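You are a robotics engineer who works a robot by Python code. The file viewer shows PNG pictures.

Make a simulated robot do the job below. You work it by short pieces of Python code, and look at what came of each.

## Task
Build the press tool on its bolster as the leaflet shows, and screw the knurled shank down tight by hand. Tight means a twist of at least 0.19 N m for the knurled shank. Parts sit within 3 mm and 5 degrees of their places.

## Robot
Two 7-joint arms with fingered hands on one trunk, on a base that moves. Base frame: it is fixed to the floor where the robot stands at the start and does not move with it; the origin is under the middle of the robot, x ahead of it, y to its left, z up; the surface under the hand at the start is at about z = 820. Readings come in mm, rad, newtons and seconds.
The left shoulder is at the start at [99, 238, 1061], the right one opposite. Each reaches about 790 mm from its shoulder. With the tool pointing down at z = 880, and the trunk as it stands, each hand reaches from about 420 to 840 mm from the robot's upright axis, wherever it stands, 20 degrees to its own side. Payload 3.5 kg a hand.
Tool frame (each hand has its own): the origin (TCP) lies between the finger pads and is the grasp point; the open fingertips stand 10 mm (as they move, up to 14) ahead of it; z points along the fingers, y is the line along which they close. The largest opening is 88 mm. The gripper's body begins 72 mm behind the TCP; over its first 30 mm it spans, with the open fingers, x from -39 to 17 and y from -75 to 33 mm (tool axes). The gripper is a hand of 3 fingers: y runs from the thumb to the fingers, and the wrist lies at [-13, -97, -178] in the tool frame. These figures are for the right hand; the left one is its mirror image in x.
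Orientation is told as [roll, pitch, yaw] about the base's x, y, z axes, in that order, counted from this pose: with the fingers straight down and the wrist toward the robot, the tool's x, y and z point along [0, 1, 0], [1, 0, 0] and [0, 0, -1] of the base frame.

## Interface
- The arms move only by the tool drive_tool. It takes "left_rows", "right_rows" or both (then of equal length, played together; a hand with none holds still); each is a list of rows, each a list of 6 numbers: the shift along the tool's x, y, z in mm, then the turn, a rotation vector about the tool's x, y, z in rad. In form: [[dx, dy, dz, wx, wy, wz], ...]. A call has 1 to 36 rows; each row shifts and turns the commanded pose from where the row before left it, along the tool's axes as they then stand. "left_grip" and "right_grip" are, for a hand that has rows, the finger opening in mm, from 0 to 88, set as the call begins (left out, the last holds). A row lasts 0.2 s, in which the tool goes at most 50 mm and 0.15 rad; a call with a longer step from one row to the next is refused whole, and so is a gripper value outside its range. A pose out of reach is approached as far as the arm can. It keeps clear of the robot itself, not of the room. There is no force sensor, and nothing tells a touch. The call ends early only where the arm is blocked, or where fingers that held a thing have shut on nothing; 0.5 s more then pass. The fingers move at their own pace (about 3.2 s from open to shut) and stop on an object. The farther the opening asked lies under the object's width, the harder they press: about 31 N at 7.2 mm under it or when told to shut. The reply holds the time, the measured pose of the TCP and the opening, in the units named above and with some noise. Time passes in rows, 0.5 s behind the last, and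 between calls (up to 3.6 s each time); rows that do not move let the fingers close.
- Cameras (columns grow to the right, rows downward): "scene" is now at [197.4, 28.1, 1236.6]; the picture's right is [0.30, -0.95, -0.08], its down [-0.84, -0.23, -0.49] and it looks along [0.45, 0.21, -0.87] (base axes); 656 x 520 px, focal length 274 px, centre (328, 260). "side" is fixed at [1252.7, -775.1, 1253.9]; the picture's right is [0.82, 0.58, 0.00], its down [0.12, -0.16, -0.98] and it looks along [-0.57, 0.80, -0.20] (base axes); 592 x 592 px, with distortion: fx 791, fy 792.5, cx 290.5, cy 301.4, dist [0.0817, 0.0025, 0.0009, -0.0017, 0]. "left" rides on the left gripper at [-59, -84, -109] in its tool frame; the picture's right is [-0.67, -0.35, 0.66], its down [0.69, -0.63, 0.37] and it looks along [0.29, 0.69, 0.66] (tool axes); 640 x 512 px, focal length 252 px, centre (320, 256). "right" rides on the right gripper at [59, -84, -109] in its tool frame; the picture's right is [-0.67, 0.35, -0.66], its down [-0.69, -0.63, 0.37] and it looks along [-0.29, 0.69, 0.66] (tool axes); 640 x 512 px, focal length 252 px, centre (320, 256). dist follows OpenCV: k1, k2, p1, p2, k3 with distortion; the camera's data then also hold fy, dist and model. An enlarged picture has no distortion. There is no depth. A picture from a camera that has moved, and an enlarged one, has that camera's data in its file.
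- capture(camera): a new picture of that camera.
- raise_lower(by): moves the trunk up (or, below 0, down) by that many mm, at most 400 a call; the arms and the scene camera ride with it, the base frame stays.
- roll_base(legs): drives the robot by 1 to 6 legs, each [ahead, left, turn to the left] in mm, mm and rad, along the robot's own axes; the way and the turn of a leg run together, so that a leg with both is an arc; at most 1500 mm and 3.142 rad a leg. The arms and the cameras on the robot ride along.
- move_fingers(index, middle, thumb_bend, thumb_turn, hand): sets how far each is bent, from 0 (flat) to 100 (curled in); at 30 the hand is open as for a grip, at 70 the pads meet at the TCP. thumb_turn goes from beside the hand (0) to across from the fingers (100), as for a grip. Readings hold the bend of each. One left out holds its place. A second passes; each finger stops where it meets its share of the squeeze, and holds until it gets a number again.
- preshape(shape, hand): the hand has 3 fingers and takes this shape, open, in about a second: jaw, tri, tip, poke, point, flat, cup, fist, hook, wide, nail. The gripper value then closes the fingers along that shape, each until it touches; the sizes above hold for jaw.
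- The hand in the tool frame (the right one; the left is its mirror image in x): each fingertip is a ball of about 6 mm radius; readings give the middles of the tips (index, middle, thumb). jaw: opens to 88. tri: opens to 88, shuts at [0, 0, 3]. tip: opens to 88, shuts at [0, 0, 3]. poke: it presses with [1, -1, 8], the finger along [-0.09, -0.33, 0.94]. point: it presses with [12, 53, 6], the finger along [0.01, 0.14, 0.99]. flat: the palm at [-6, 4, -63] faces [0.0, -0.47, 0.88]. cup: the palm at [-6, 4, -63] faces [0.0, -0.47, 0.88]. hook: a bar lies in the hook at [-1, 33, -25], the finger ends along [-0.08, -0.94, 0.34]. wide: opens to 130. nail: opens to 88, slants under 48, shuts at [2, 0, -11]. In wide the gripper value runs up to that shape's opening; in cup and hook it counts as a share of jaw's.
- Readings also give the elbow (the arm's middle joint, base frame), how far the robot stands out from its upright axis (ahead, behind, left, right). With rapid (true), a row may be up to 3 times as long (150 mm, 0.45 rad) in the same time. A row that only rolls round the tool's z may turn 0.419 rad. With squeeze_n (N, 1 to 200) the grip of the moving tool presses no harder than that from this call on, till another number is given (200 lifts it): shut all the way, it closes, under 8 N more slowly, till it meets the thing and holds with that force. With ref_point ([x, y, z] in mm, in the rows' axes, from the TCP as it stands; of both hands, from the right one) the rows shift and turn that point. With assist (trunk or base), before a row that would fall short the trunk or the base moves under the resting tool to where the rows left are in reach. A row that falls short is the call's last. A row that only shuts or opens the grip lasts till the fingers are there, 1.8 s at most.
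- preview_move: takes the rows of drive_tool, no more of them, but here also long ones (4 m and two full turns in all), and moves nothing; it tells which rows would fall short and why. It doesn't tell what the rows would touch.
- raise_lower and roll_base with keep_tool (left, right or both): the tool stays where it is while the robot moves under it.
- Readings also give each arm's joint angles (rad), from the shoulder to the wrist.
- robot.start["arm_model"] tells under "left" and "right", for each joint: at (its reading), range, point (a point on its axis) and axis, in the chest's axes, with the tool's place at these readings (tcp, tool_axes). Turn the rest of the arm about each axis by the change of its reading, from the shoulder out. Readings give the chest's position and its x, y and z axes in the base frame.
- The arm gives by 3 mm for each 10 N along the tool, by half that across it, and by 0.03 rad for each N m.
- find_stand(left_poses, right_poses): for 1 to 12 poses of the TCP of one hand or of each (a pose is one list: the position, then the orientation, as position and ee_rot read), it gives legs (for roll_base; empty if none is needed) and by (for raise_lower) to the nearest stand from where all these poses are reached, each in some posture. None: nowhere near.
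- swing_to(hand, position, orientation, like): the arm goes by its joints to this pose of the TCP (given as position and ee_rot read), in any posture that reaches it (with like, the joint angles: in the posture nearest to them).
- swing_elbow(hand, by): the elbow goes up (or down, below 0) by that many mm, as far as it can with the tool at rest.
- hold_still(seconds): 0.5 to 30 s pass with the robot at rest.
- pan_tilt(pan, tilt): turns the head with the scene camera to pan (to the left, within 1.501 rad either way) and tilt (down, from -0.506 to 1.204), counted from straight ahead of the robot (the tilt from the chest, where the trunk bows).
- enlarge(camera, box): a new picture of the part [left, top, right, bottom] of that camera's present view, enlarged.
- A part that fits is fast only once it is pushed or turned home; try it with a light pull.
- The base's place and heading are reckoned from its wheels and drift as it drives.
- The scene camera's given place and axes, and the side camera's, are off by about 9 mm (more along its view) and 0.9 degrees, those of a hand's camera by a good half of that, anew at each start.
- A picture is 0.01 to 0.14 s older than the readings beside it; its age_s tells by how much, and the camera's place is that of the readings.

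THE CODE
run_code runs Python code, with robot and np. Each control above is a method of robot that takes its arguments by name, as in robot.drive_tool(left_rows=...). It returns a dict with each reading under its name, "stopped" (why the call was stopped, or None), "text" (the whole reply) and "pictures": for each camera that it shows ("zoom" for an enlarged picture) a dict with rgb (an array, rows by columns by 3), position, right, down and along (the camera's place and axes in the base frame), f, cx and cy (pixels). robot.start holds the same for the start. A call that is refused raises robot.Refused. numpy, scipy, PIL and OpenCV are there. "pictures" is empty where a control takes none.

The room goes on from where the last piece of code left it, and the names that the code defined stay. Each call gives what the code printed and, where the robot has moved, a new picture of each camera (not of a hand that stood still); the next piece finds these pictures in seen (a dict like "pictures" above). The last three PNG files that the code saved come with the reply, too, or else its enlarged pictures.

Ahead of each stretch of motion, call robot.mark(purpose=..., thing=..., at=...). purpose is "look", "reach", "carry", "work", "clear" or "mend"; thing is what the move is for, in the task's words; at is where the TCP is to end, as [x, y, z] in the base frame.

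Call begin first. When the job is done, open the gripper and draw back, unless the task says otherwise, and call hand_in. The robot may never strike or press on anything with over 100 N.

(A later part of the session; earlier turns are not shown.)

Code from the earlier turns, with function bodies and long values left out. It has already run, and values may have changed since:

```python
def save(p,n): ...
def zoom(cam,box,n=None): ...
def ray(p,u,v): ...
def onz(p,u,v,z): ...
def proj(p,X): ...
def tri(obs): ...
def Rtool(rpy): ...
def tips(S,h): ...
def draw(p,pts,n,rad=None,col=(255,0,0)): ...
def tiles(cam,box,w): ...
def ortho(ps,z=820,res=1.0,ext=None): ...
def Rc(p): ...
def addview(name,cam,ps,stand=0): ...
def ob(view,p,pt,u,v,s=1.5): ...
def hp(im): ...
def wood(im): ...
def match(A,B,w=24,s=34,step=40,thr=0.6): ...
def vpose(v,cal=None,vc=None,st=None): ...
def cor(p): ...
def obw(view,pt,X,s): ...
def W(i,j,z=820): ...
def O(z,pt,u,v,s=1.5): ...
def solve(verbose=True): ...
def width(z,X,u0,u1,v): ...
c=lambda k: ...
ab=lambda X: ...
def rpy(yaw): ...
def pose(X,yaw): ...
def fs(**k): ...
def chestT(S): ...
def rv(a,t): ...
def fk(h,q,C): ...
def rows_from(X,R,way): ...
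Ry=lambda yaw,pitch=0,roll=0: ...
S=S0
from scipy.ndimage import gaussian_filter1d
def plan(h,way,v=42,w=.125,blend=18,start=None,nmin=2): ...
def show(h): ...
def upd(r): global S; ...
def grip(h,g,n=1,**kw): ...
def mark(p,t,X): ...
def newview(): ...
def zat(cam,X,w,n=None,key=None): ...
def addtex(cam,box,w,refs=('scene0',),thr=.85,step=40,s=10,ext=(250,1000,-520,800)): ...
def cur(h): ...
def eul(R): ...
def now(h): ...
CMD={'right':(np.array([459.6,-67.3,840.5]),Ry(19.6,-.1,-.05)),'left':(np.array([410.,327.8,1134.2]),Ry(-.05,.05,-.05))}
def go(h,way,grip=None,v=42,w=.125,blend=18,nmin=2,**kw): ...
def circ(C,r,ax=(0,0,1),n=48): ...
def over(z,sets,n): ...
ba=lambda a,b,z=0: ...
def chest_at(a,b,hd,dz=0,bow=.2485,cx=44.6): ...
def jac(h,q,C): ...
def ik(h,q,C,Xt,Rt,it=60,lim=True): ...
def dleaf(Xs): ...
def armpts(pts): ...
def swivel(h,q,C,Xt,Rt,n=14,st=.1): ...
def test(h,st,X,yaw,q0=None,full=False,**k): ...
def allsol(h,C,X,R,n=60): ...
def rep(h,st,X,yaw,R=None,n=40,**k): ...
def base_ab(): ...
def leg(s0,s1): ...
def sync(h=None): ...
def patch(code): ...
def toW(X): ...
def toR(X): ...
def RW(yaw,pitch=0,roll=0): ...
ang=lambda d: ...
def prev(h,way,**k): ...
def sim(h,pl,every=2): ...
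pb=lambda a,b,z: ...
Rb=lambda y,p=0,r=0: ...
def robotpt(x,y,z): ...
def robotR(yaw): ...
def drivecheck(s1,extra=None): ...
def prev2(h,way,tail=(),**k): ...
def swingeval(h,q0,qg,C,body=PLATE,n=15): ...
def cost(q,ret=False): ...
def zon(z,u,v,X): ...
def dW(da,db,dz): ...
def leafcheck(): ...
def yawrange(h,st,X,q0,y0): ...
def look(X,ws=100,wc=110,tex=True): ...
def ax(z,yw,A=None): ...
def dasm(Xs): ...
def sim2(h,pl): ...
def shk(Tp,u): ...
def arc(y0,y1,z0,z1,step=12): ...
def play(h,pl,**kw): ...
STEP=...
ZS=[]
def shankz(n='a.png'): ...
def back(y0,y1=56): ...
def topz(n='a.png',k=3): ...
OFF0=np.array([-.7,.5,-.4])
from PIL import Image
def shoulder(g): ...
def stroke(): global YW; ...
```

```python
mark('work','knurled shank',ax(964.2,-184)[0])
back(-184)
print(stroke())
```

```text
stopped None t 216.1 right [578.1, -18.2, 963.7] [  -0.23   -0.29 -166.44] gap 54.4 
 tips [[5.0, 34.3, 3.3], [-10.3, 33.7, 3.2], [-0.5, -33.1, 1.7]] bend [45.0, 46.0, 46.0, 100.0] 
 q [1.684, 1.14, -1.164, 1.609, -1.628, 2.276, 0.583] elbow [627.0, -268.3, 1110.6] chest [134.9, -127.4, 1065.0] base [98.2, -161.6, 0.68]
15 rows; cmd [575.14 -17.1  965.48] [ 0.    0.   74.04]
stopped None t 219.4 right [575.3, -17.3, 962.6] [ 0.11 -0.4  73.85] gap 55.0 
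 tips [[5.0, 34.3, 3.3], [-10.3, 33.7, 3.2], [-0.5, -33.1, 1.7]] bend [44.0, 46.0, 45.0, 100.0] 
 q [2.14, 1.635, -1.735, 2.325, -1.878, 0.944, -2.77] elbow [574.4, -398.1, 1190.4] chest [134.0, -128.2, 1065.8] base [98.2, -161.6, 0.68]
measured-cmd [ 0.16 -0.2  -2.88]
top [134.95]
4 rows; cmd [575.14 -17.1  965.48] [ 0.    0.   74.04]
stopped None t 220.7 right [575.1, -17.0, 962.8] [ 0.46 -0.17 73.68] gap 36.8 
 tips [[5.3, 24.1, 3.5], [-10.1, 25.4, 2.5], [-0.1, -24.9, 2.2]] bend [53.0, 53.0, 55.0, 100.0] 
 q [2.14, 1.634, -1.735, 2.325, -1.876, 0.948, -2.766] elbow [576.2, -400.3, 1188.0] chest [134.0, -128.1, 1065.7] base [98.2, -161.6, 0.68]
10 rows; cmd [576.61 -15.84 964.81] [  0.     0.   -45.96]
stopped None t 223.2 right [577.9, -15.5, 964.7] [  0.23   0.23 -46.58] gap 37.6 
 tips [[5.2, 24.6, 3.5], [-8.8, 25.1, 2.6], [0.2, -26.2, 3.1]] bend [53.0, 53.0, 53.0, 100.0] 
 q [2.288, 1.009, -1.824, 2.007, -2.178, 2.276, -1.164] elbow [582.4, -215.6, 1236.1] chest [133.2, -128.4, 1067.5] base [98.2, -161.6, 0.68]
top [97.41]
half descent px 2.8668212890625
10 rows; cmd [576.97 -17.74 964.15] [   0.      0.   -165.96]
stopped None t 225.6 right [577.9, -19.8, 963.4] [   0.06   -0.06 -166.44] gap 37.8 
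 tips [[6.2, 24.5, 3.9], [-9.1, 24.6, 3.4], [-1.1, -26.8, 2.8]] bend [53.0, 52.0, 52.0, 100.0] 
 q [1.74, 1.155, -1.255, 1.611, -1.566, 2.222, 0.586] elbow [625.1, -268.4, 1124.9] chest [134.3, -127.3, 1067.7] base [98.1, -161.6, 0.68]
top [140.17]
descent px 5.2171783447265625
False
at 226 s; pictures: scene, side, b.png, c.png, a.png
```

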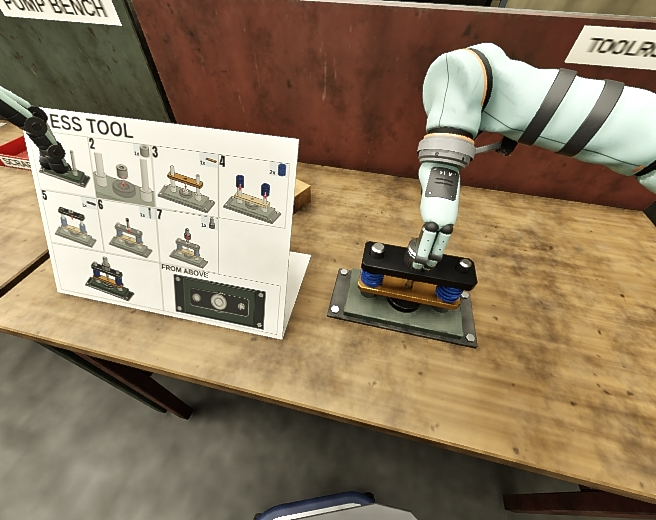

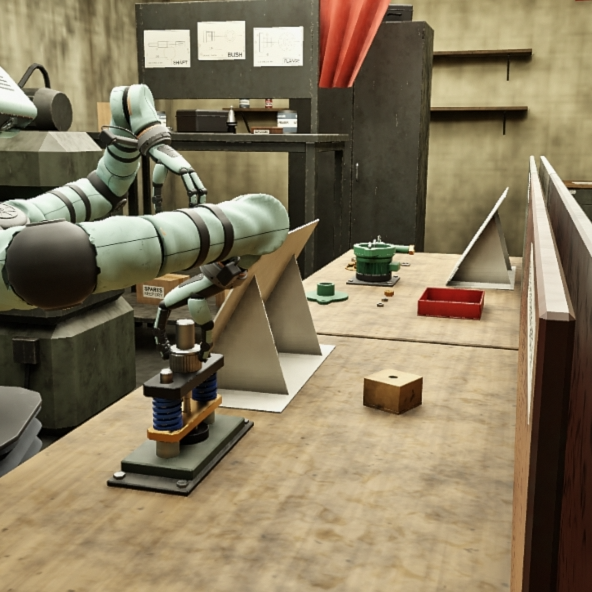

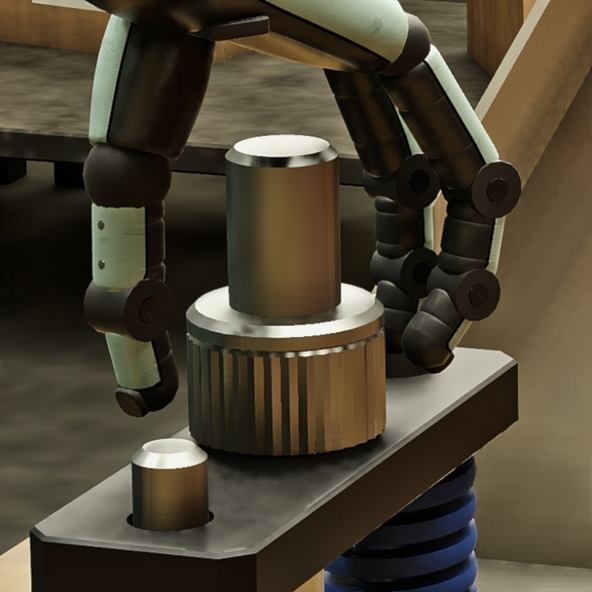

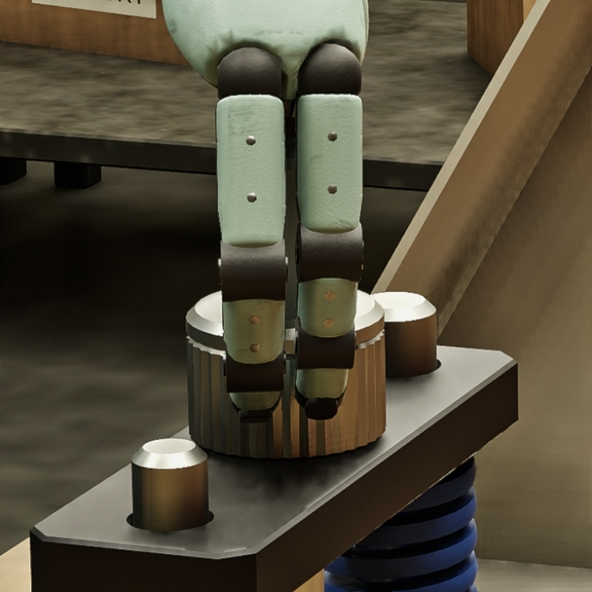

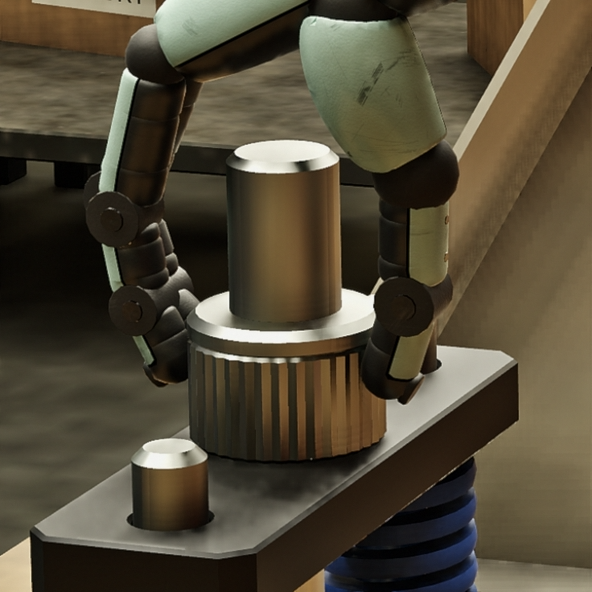

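```python
print(S['text'])
zc=CMD['right'][0][2]
for y1 in (-200,-214,-230):
    pl=arc(-184,y1,zc,zc,6)
    print(y1,len(pl),robot.preview_move(right_rows=rows_from(*CMD['right'],pl))['text'])
Image.fromarray(np.clip(np.dstack([ZS[-3],ZS[-1],ZS[-1]])*1.5,0,255).astype(np.uint8)).resize((1184,1184),Image.BICUBIC).save('c.png')
HZ=[zoom('right',[240,240,400,390],'b.png')]
```

```text
time_s: 225.6
left_position: [304.5, 271.5, 1120.1]
left_ee_rot: [-0.003, -0.004, 0.121]
left_finger_gap: 62.6
left_shape: jaw
left_bend: [41.0, 41.0, 42.0, 99.0]
left_fingertips: [[-4.8, 38.2, 2.4], [8.5, 38.2, 3.1], [0.1, -39.6, 1.7]]
left_joint angles: [1.532, 1.431, -0.384, 2.124, 2.416, -1.965, 1.25]
left_elbow: [-1.4, 383.8, 1135.3]
right_position: [577.9, -19.8, 963.4]
right_ee_rot: [0.001, -0.001, -2.905]
right_finger_gap: 37.8
right_shape: jaw
right_bend: [53.0, 52.0, 52.0, 100.0]
right_fingertips: [[6.2, 24.5, 3.9], [-9.1, 24.6, 3.4], [-1.1, -26.8, 2.8]]
right_joint angles: [1.74, 1.155, -1.255, 1.611, -1.566, 2.222, 0.586]
right_elbow: [625.1, -268.4, 1124.9]
right joints allow a turn about the tool's z of: [1.745, -4.189]
trunk travel left (down, up): [-150.0, 305.0]
robot x, y, heading: [98.1, -161.6, 0.68]
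stands out: [612.0, 262.0, 557.0, 488.0]
chest position: [134.3, -127.3, 1067.7]
chest axes: [[0.7525, 0.6108, -0.2462], [-0.6302, 0.7764, -0.0002], [0.191, 0.1553, 0.9692]]
head pan, tilt: [-0.15, 0.621]
-200 4 every row is in reach
right fingertips at the last pose, as now bent (base frame): [[552.0, -23.0, 959.0], [552.0, -8.0, 959.0], [604.0, -18.0, 960.0]]
-214 7 every row is in reach
right fingertips at the last pose, as now bent (base frame): [[552.0, -17.0, 959.0], [555.0, -2.0, 959.0], [602.0, -25.0, 960.0]]
-230 9 every row is in reach
right fingertips at the last pose, as now bent (base frame): [[553.0, -10.0, 959.0], [560.0, 3.0, 959.0], [599.0, -32.0, 960.0]]
at 226 s; pictures: scene, side, c.png, b.png
```

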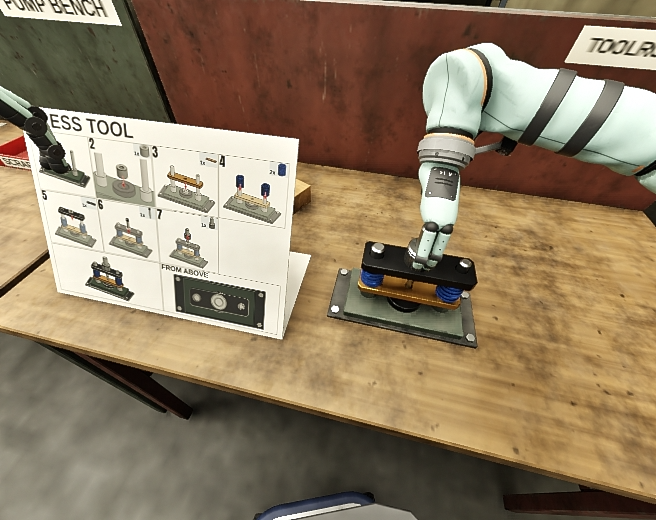

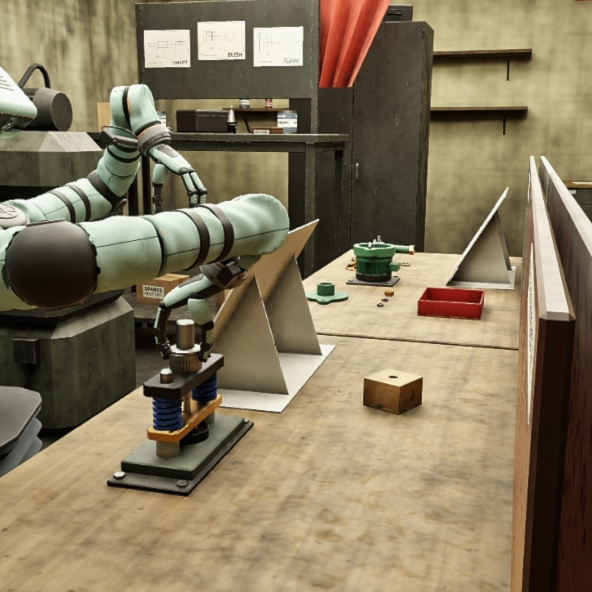

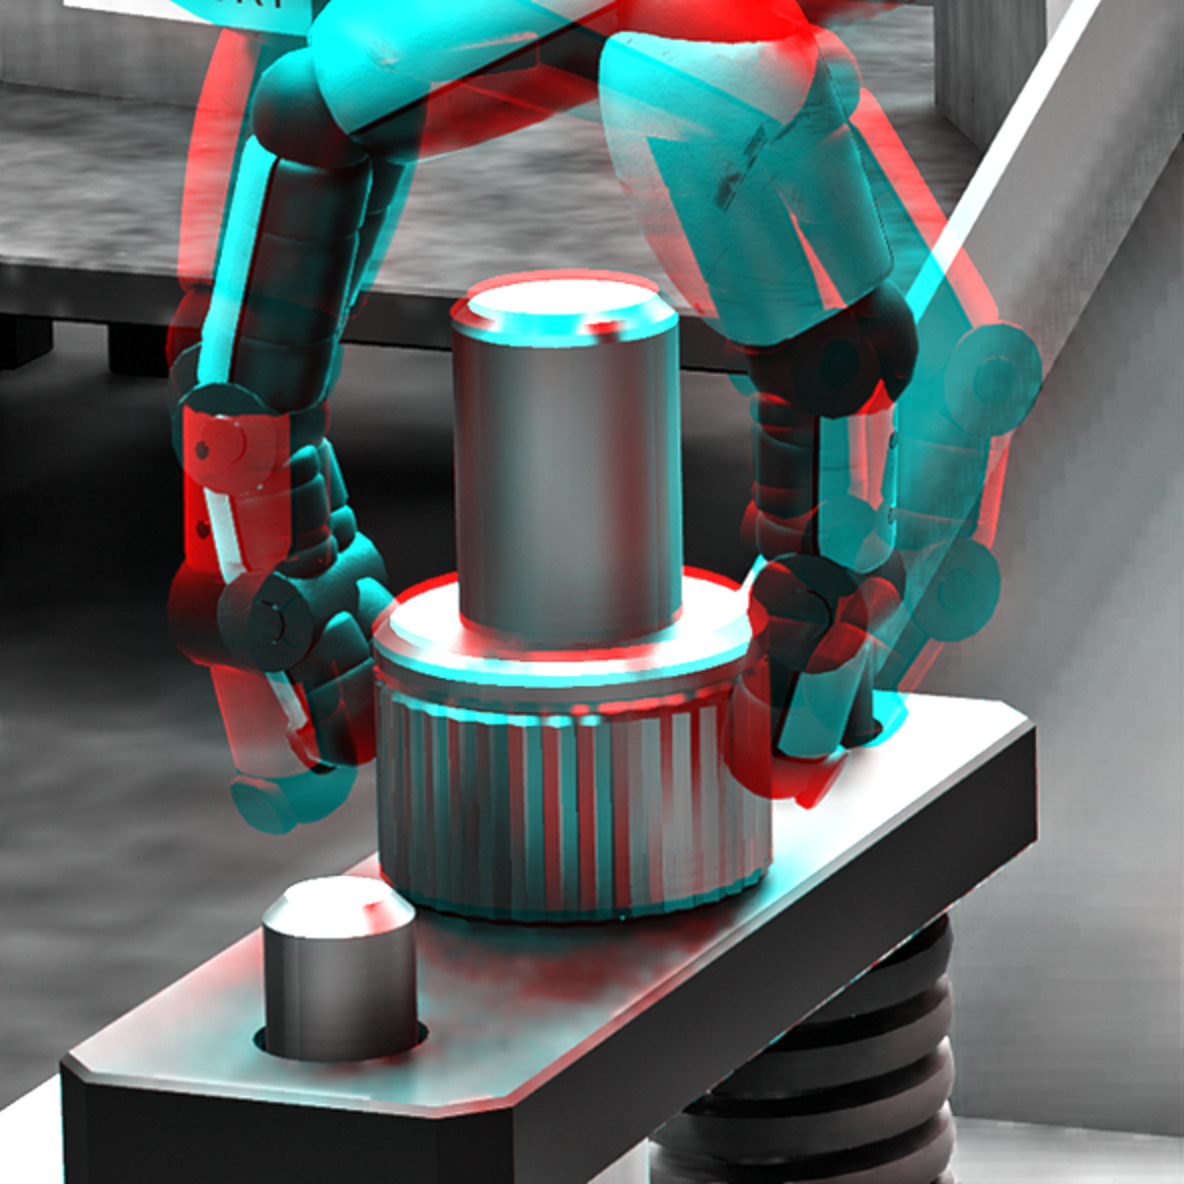

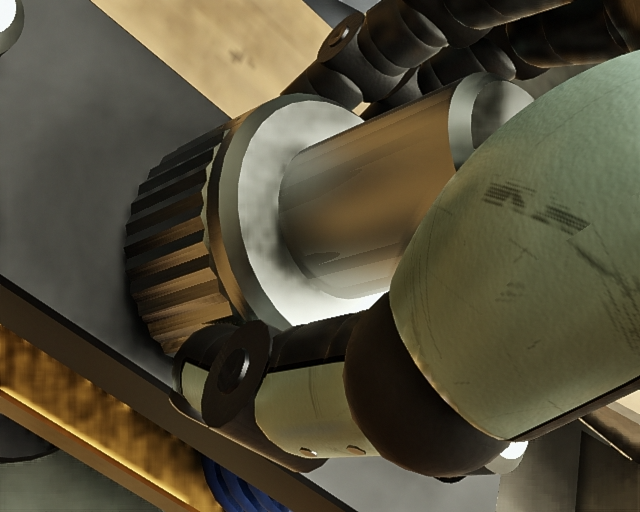

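```python
zc=CMD['right'][0][2]
pl=[ax(zc,-184)]*3+arc(-184,-209,zc,zc,5)
o=sim2('right',pl)
if o[:,:2].min()>25:
    mark('work','knurled shank',pl[-1][0])
    t0=topz('b.png',1);g0=ZS[-1]
    play('right',pl,right_grip=28,squeeze_n=28);YW=-209
    t1=topz('a.png',1);g1=ZS[-1]
    print('descent px',t1-t0)
    HZ.append(zoom('right',[240,240,400,390],'b.png'))
    Image.fromarray(np.clip(np.vstack([g0[340:470,170:400],g1[340:470,170:400]])*1.8,0,255).astype(np.uint8)).resize((920,1040),Image.BICUBIC).save('c.png')
```

```text
[[183 183 183 184 189 194 199 204 209 210]
 [185 185 185 184 181 177 174 171 167 166]
 [137 137 137 137 137 137 137 136 136 136]
 [ 14  14  14  14  13  13  12  11   9   9]] [ 1.59  1.25 -1.09  1.7  -1.44  1.93  1.11]
top [140.18]
10 rows; cmd [576.54 -17.97 964.15] [  0.     0.   169.04]
stopped None t 228.3 right [575.8, -19.6, 963.0] [  0.11  -0.17 169.31] gap 31.8 
 tips [[5.7, 22.2, 3.3], [-9.5, 24.2, 2.4], [-1.4, -26.6, 1.8]] bend [55.0, 53.0, 60.0, 100.0] 
 q [1.597, 1.257, -1.087, 1.71, -1.429, 1.93, 1.114] elbow [624.6, -307.1, 1107.0] chest [133.5, -126.7, 1066.5] base [98.1, -161.6, 0.68]
top [140.98]
descent px 0.804290771484375
at 228 s; pictures: scene, right, side, a.png, b.png, c.png
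```

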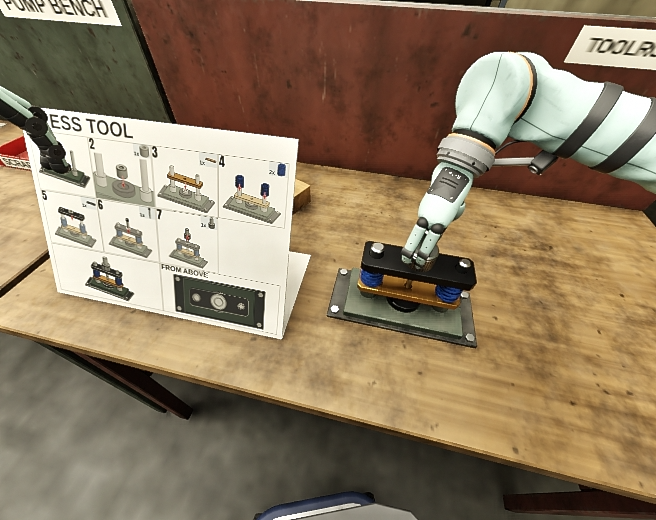

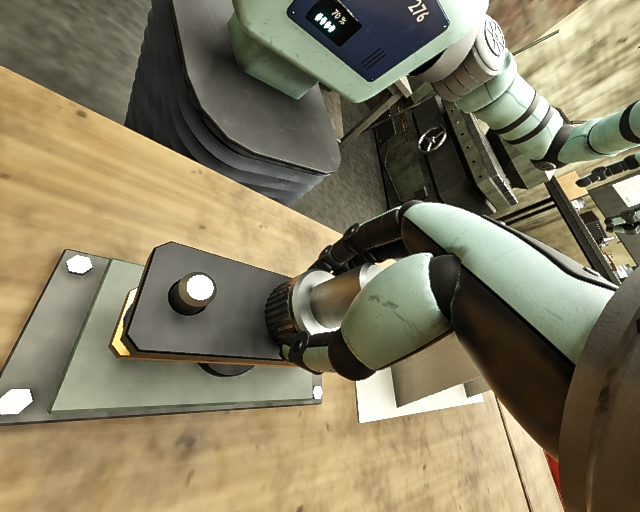

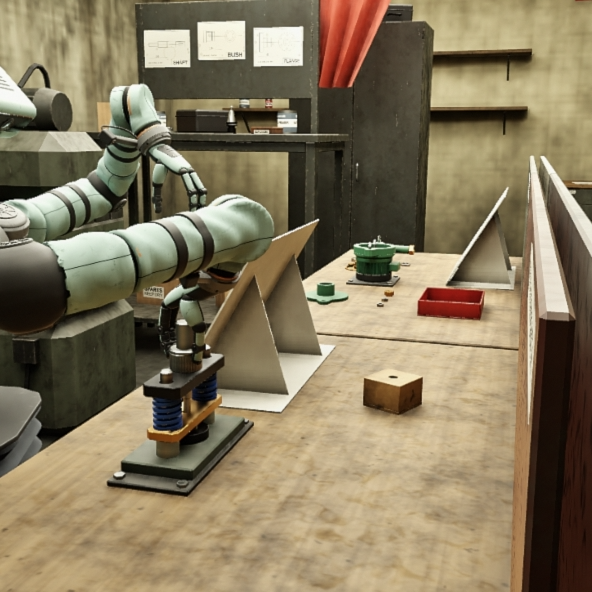

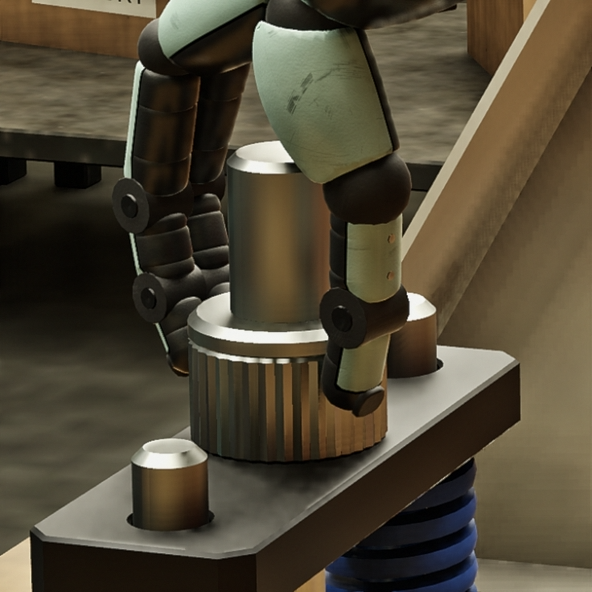

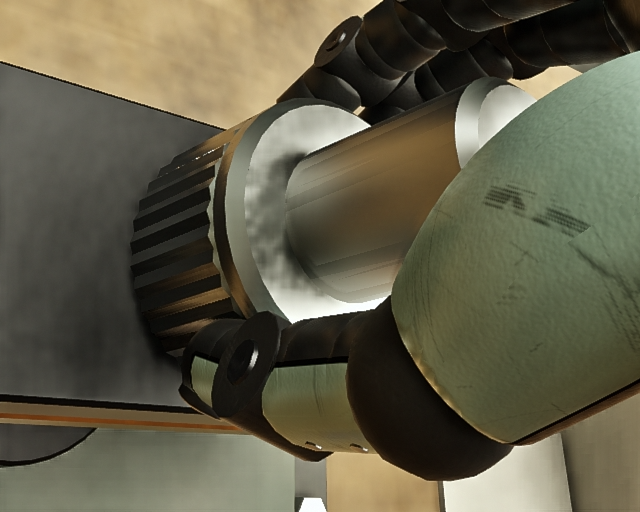

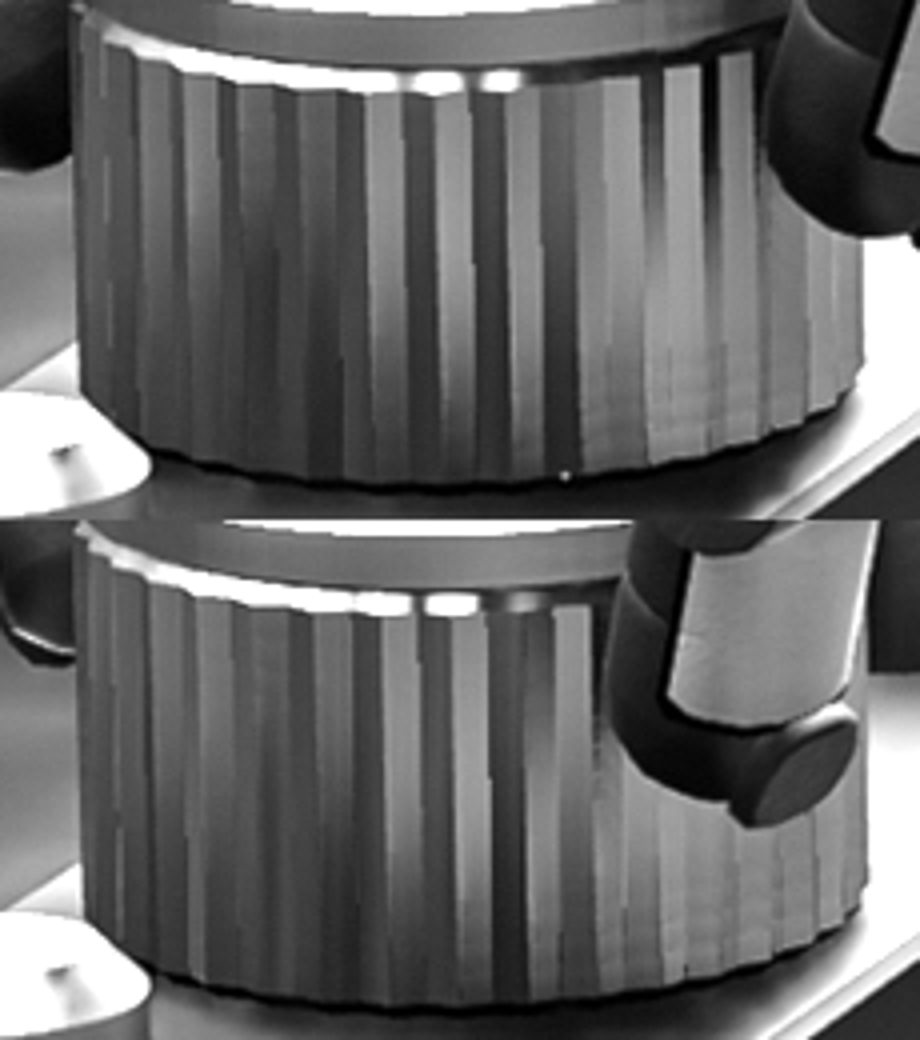

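```python
def ribs(g,show=True):
    def ed(v0,v1,u0,u1,sg):
        pr=gaussian_filter1d(g[v0:v1,u0:u1].mean(0),.7);d=sg*np.diff(pr);k=int(d.argmax());k=min(max(k,1),len(d)-2);return u0+k+.5+.5*(d[k-1]-d[k+1])/(d[k-1]-2*d[k]+d[k+1])
    l=ed(412,422,182,196,1);r=ed(418,428,380,394,1);cx=(l+r)/2;R=(r-l)/2
    pr=g[420:436].mean(0);th=np.radians(np.arange(-40,40,.1));p=np.interp(cx+R*np.sin(th)/(1-22/1060*np.cos(th)),np.arange(len(pr)),pr)
    p=np.log(p+5);p=(p-gaussian_filter1d(p,80))*np.hanning(len(p))
    sp={n:(p*np.exp(-1j*n*th)).sum() for n in range(28,46)};nb=max(sp,key=lambda n:abs(sp[n]))
    ph=(np.degrees(np.angle(sp[36]))/36)%10
    if show:print('l %.1f r %.1f best n %d clockwise phase %.2f'%(l,r,nb,ph))
    return ph
for g in ZS[-12:]:ribs(g)
for y1 in (-216,-224,-240):
    pl=arc(-209,y1,zc,zc,5)
    print(y1,len(pl),robot.preview_move(right_rows=rows_from(*CMD['right'],pl))['text'])
sim2('right',pl)
```

```text
l 193.2 r 381.9 best n 32 clockwise phase 7.00
l 185.3 r 382.3 best n 35 clockwise phase 5.30
l 193.3 r 384.1 best n 34 clockwise phase 8.15
l 193.9 r 384.6 best n 32 clockwise phase 7.55
l 193.4 r 384.6 best n 34 clockwise phase 7.66
l 190.9 r 384.9 best n 34 clockwise phase 6.28
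l 194.3 r 385.3 best n 32 clockwise phase 7.63
l 193.8 r 385.4 best n 34 clockwise phase 7.55
l 194.5 r 385.5 best n 34 clockwise phase 7.33
l 191.4 r 385.8 best n 34 clockwise phase 2.80
l 191.4 r 385.8 best n 34 clockwise phase 2.80
l 186.8 r 386.9 best n 34 clockwise phase 9.69
-216 3 every row is in reach
right fingertips at the last pose, as now bent (base frame): [[553.0, -17.0, 960.0], [556.0, -2.0, 960.0], [601.0, -25.0, 961.0]]
-224 5 every row is in reach
right fingertips at the last pose, as now bent (base frame): [[554.0, -14.0, 960.0], [558.0, 1.0, 960.0], [600.0, -29.0, 961.0]]
-240 8 every row is in reach
right fingertips at the last pose, as now bent (base frame): [[555.0, -7.0, 960.0], [564.0, 5.0, 960.0], [596.0, -35.0, 961.0]]
[[212 216 221 225 229 233 236 237]
 [165 161 158 154 151 148 146 145]
 [136 135 135 134 133 133 132 132]
 [  8   6   4   2   0   0   0   0]] [ 1.46  1.4  -0.96  1.89 -1.37  1.52  1.77]
at 228 s; pictures: scene, side
```

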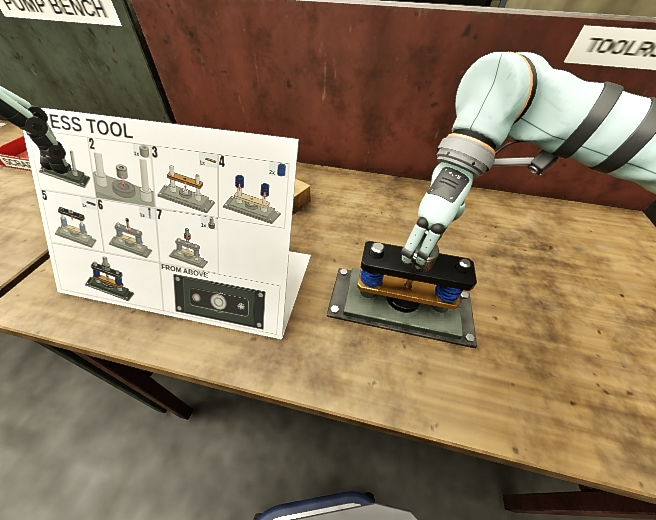

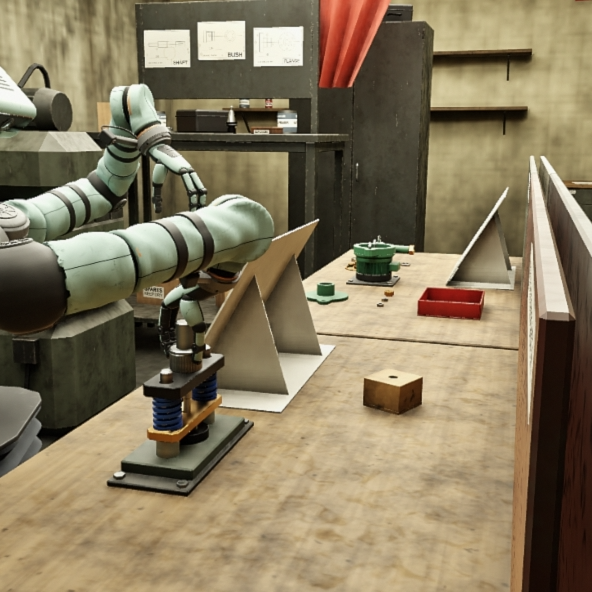

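```python
def ribs(g,show=True):
    def ed(v0,v1,u0,u1,sg):
        pr=gaussian_filter1d(g[v0:v1,u0:u1].mean(0),.7);d=sg*np.diff(pr);k=int(d.argmax());k=min(max(k,1),len(d)-2);return u0+k+.5+.5*(d[k-1]-d[k+1])/(d[k-1]-2*d[k]+d[k+1])
    r=ed(420,430,380,394,1);R=97.8;cx=r-R
    pr=g[428:444].mean(0);th=np.radians(np.arange(-35,30,.1));p=np.interp(cx+R*np.sin(th)/(1-22/1060*np.cos(th)),np.arange(len(pr)),pr)
    p=np.log(p+5);p=(p-gaussian_filter1d(p,80))*np.hanning(len(p))
    ph=(np.degrees(np.angle((p*np.exp(-36j*th)).sum()))/36)%10
    if show:print('r %.1f clockwise phase %.2f plate far edge %.1f near edge %.1f'%(r,ph,ed(375,410,512,528,1),ed(550,585,24,38,-1)))
    return ph
for g in ZS[-9:]:ribs(g)
g0=ZS[-1]
play('right',arc(-209,-216,zc,zc,5));YW=-216
topz('a.png',1);g1=ZS[-1];ribs(g1)
HZ.append(zoom('right',[240,240,400,390],'b.png'))
Image.fromarray(np.clip(np.vstack([g0[340:470,170:400],g1[340:470,170:400]])*1.8,0,255).astype(np.uint8)).resize((920,1040),Image.BICUBIC).save('c.png')
```

```text
r 384.4 clockwise phase 6.34 plate far edge 517.5 near edge 30.5
r 384.5 clockwise phase 6.22 plate far edge 517.5 near edge 30.5
r 384.6 clockwise phase 5.65 plate far edge 517.5 near edge 30.4
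r 385.1 clockwise phase 6.45 plate far edge 517.5 near edge 30.5
r 385.2 clockwise phase 6.25 plate far edge 517.5 near edge 30.5
r 385.4 clockwise phase 6.01 plate far edge 517.4 near edge 30.4
r 385.9 clockwise phase 2.54 plate far edge 517.9 near edge 30.7
r 385.8 clockwise phase 2.53 plate far edge 517.9 near edge 30.7
r 387.0 clockwise phase 0.98 plate far edge 519.7 near edge 30.7
3 rows; cmd [576.41 -18.   964.15] [  0.     0.   162.04]
stopped None t 229.4 right [574.6, -21.5, 963.1] [  0.17  -0.34 162.2 ] gap 32.6 
 tips [[5.7, 22.2, 3.3], [-8.6, 25.5, 3.9], [3.5, -24.4, 2.8]] bend [56.0, 53.0, 55.0, 98.0] 
 q [1.56, 1.288, -1.051, 1.747, -1.403, 1.841, 1.264] elbow [621.9, -320.7, 1104.0] chest [132.1, -130.0, 1066.0] base [98.1, -161.6, 0.68]
top [165.21]
r 387.0 clockwise phase 1.98 plate far edge 519.7 near edge 30.7
at 229 s; pictures: scene, right, side, a.png, b.png, c.png
```

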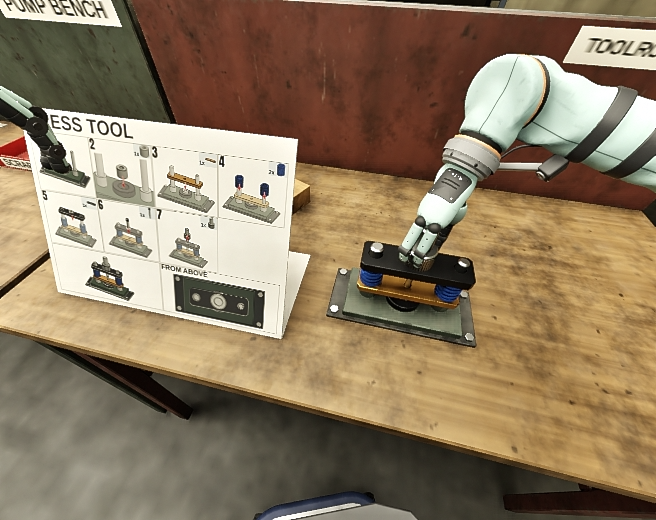

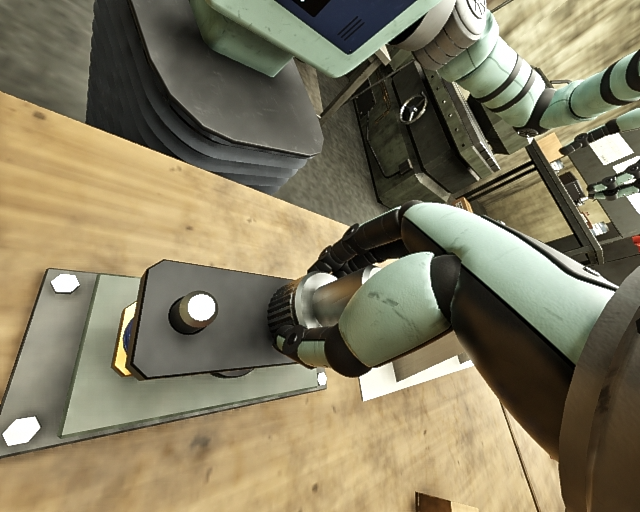

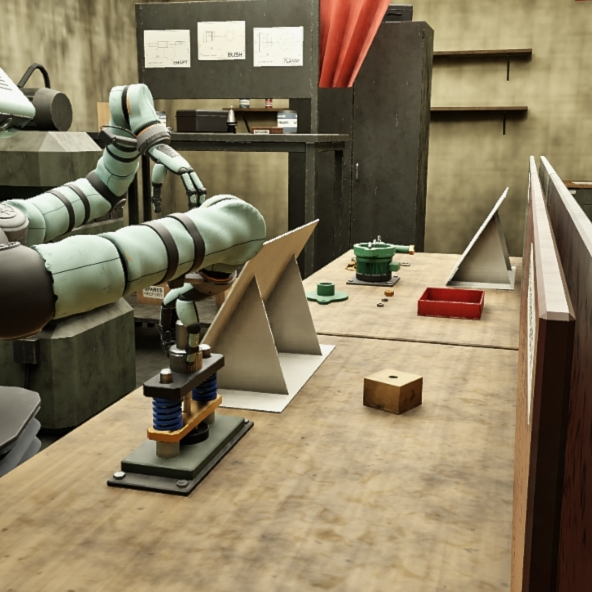

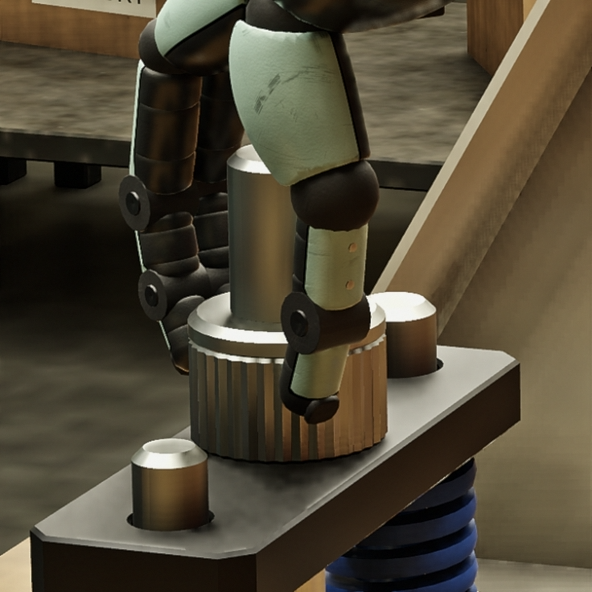

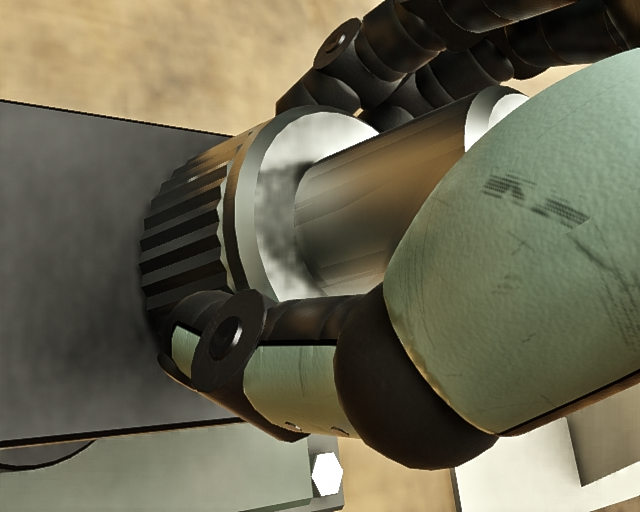

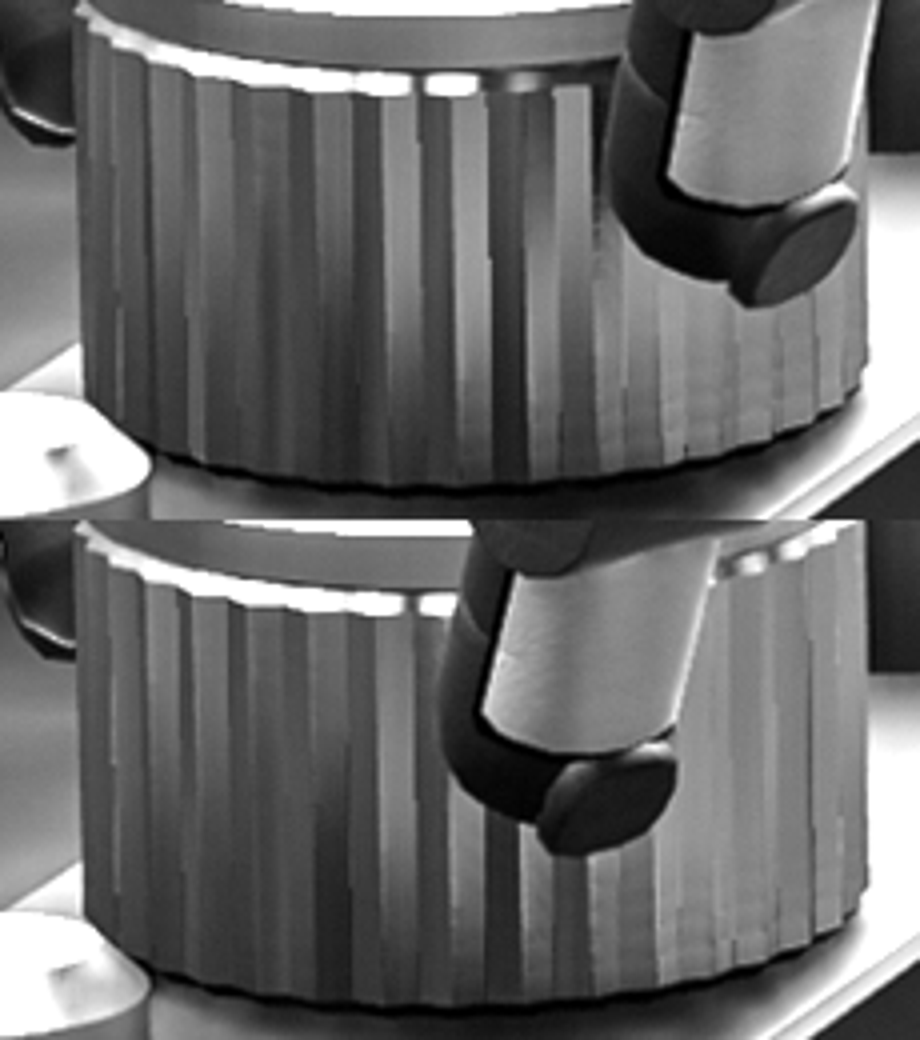

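```python
g0=ZS[-1]
pl=arc(-216,-222,zc,zc,5)
pl=[(X-R[:,0]*.8*(i+1)/len(pl),R) for i,(X,R) in enumerate(pl)]
play('right',pl);YW=-222
topz('a.png',1);g1=ZS[-1];ribs(g0);ribs(g1)
HZ.append(zoom('right',[240,240,400,390],'b.png'))
Image.fromarray(np.clip(np.vstack([g0[340:470,170:400],g1[340:470,170:400]])*1.8,0,255).astype(np.uint8)).resize((920,1040),Image.BICUBIC).save('c.png')
```

```text
3 rows; cmd [576.61 -17.28 964.15] [  0.     0.   156.04]
stopped None t 230.3 right [574.1, -21.4, 963.4] [  0.46  -0.06 156.7 ] gap 32.0 
 tips [[6.1, 21.3, 3.5], [-8.6, 25.5, 3.9], [0.4, -24.7, 3.1]] bend [56.0, 53.0, 55.0, 100.0] 
 q [1.536, 1.311, -1.025, 1.777, -1.388, 1.772, 1.381] elbow [623.8, -329.4, 1105.4] chest [132.0, -130.5, 1066.0] base [98.2, -161.6, 0.68]
top [168.27]
r 387.0 clockwise phase 1.98 plate far edge 519.7 near edge 30.7
r 387.1 clockwise phase 2.02 plate far edge 519.7 near edge 30.8
at 230 s; pictures: scene, right, side, a.png, b.png, c.png
```

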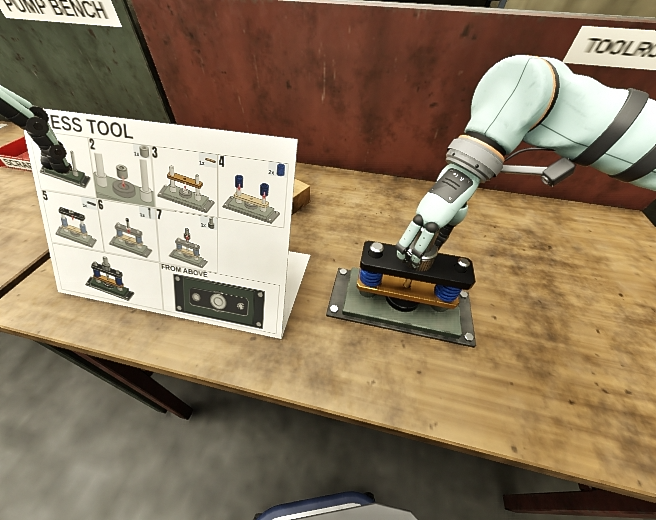

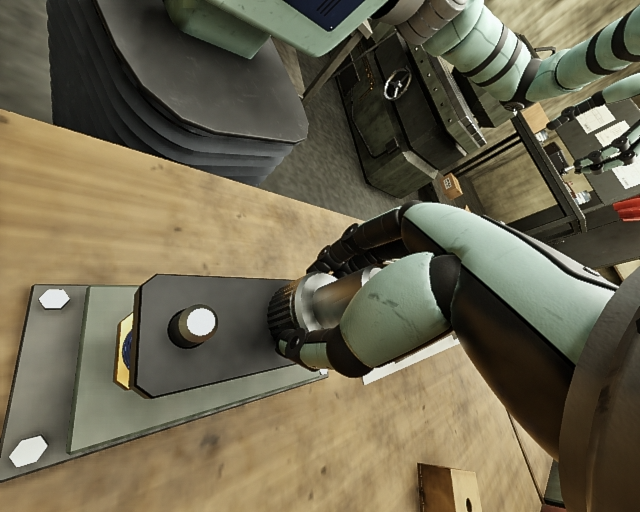

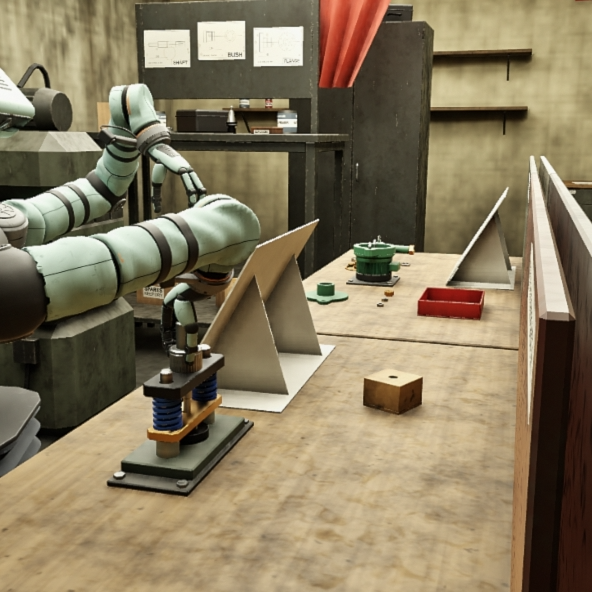

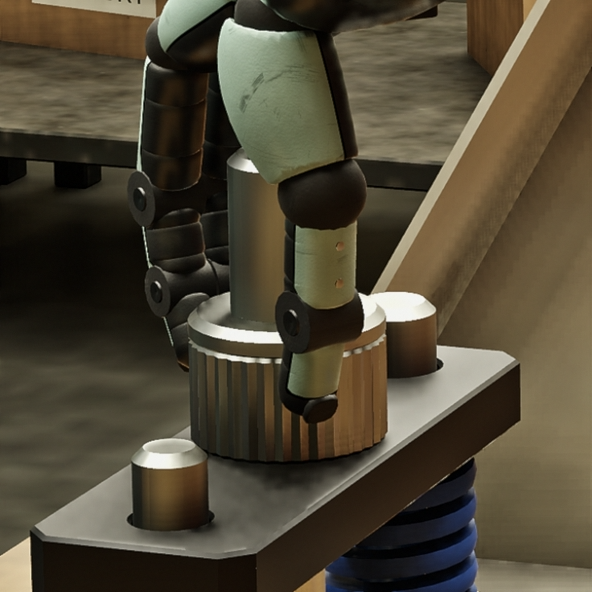

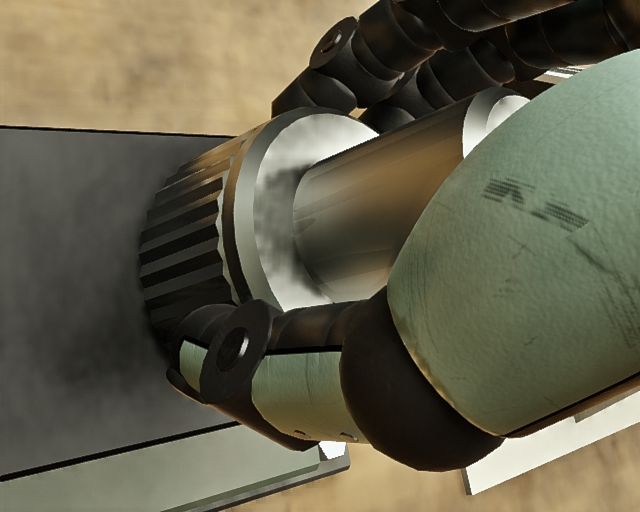

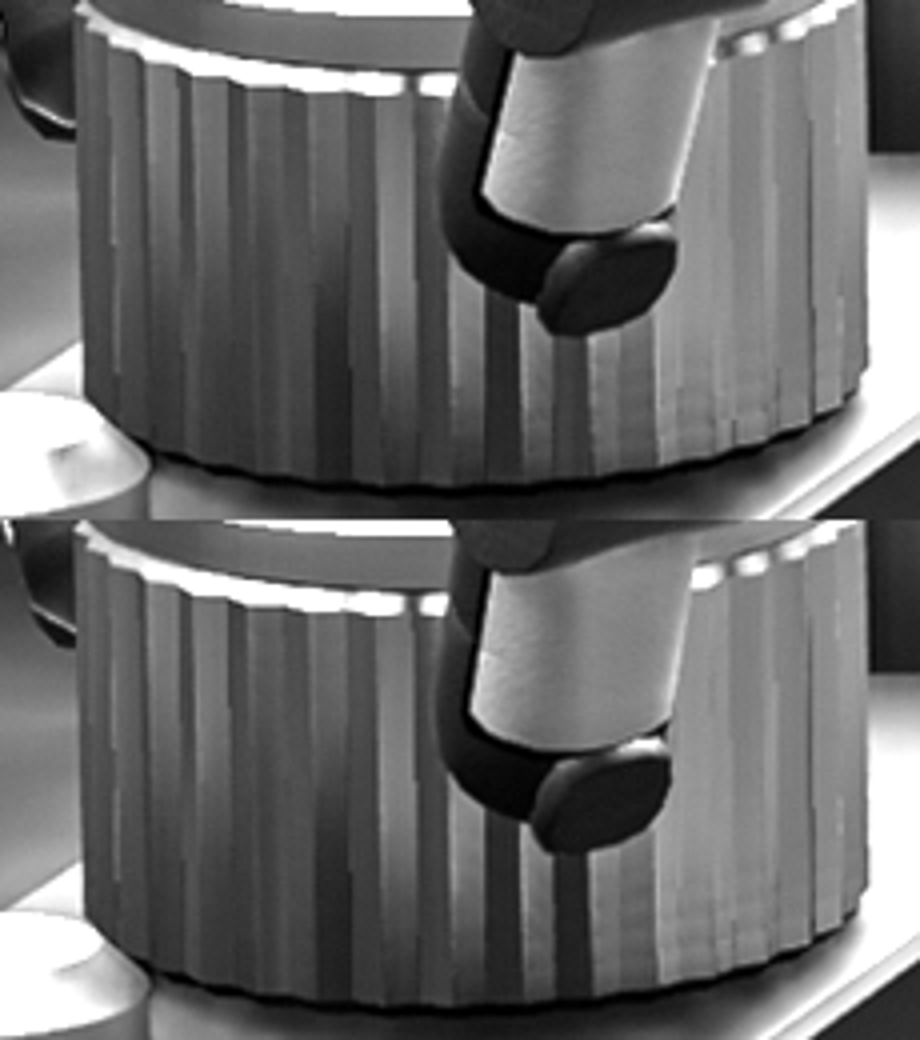

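```python
pre=robot.capture(camera='right')['pictures']['right']
preZ=zoom('right',[400,40,600,200],'a.png')
way=[ax(1045,-222),(pb(450,-330,1085),Rb(-130))]
pl=prev2('right',way)
sim2('right',pl)
for X,R in pl:print(np.round(ab(X),0),eul(R))
```

```text
17 every row is in reach
[[223 228 240 245 249 253 256 260 263 267 271 276 282 289 295 301 302]
 [156 159 164 179 196 213 230 246 252 257 263 270 276 283 291 297 299]
 [145 175 208 217 220 223 225 228 231 234 237 240 243 246 249 251 252]
 [  4  31  64  73  76  79  82  85  89  92  95  98 101 104 108 112 113]] [ 2.78  1.36 -2.25  1.91 -2.01  2.86 -1.  ]
[ 538. -209.  974.] [  0.     0.   156.04]
[ 537. -209. 1005.] [  0.     0.   156.04]
[ 536. -211. 1039.] [  0.     0.   156.36]
[ 533. -220. 1048.] [  0.     0.   163.41]
[ 529. -231. 1051.] [  0.     0.   170.46]
[ 525. -241. 1054.] [  0.     0.   177.51]
[ 521. -252. 1057.] [   0.      0.   -175.43]
[ 516. -262. 1060.] [   0.      0.   -168.38]
[ 512. -273. 1064.] [   0.      0.   -161.33]
[ 508. -283. 1067.] [   0.      0.   -154.27]
[ 504. -293. 1070.] [   0.      0.   -147.22]
[ 500. -304. 1073.] [   0.      0.   -140.17]
[ 496. -314. 1076.] [   0.      0.   -133.12]
[ 492. -325. 1079.] [   0.      0.   -126.06]
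[ 487. -335. 1082.] [   0.      0.   -119.01]
[ 484. -343. 1084.] [   0.      0.   -113.72]
[ 483. -346. 1085.] [   0.      0.   -111.96]
at 230 s; pictures: scene, side, a.png
```

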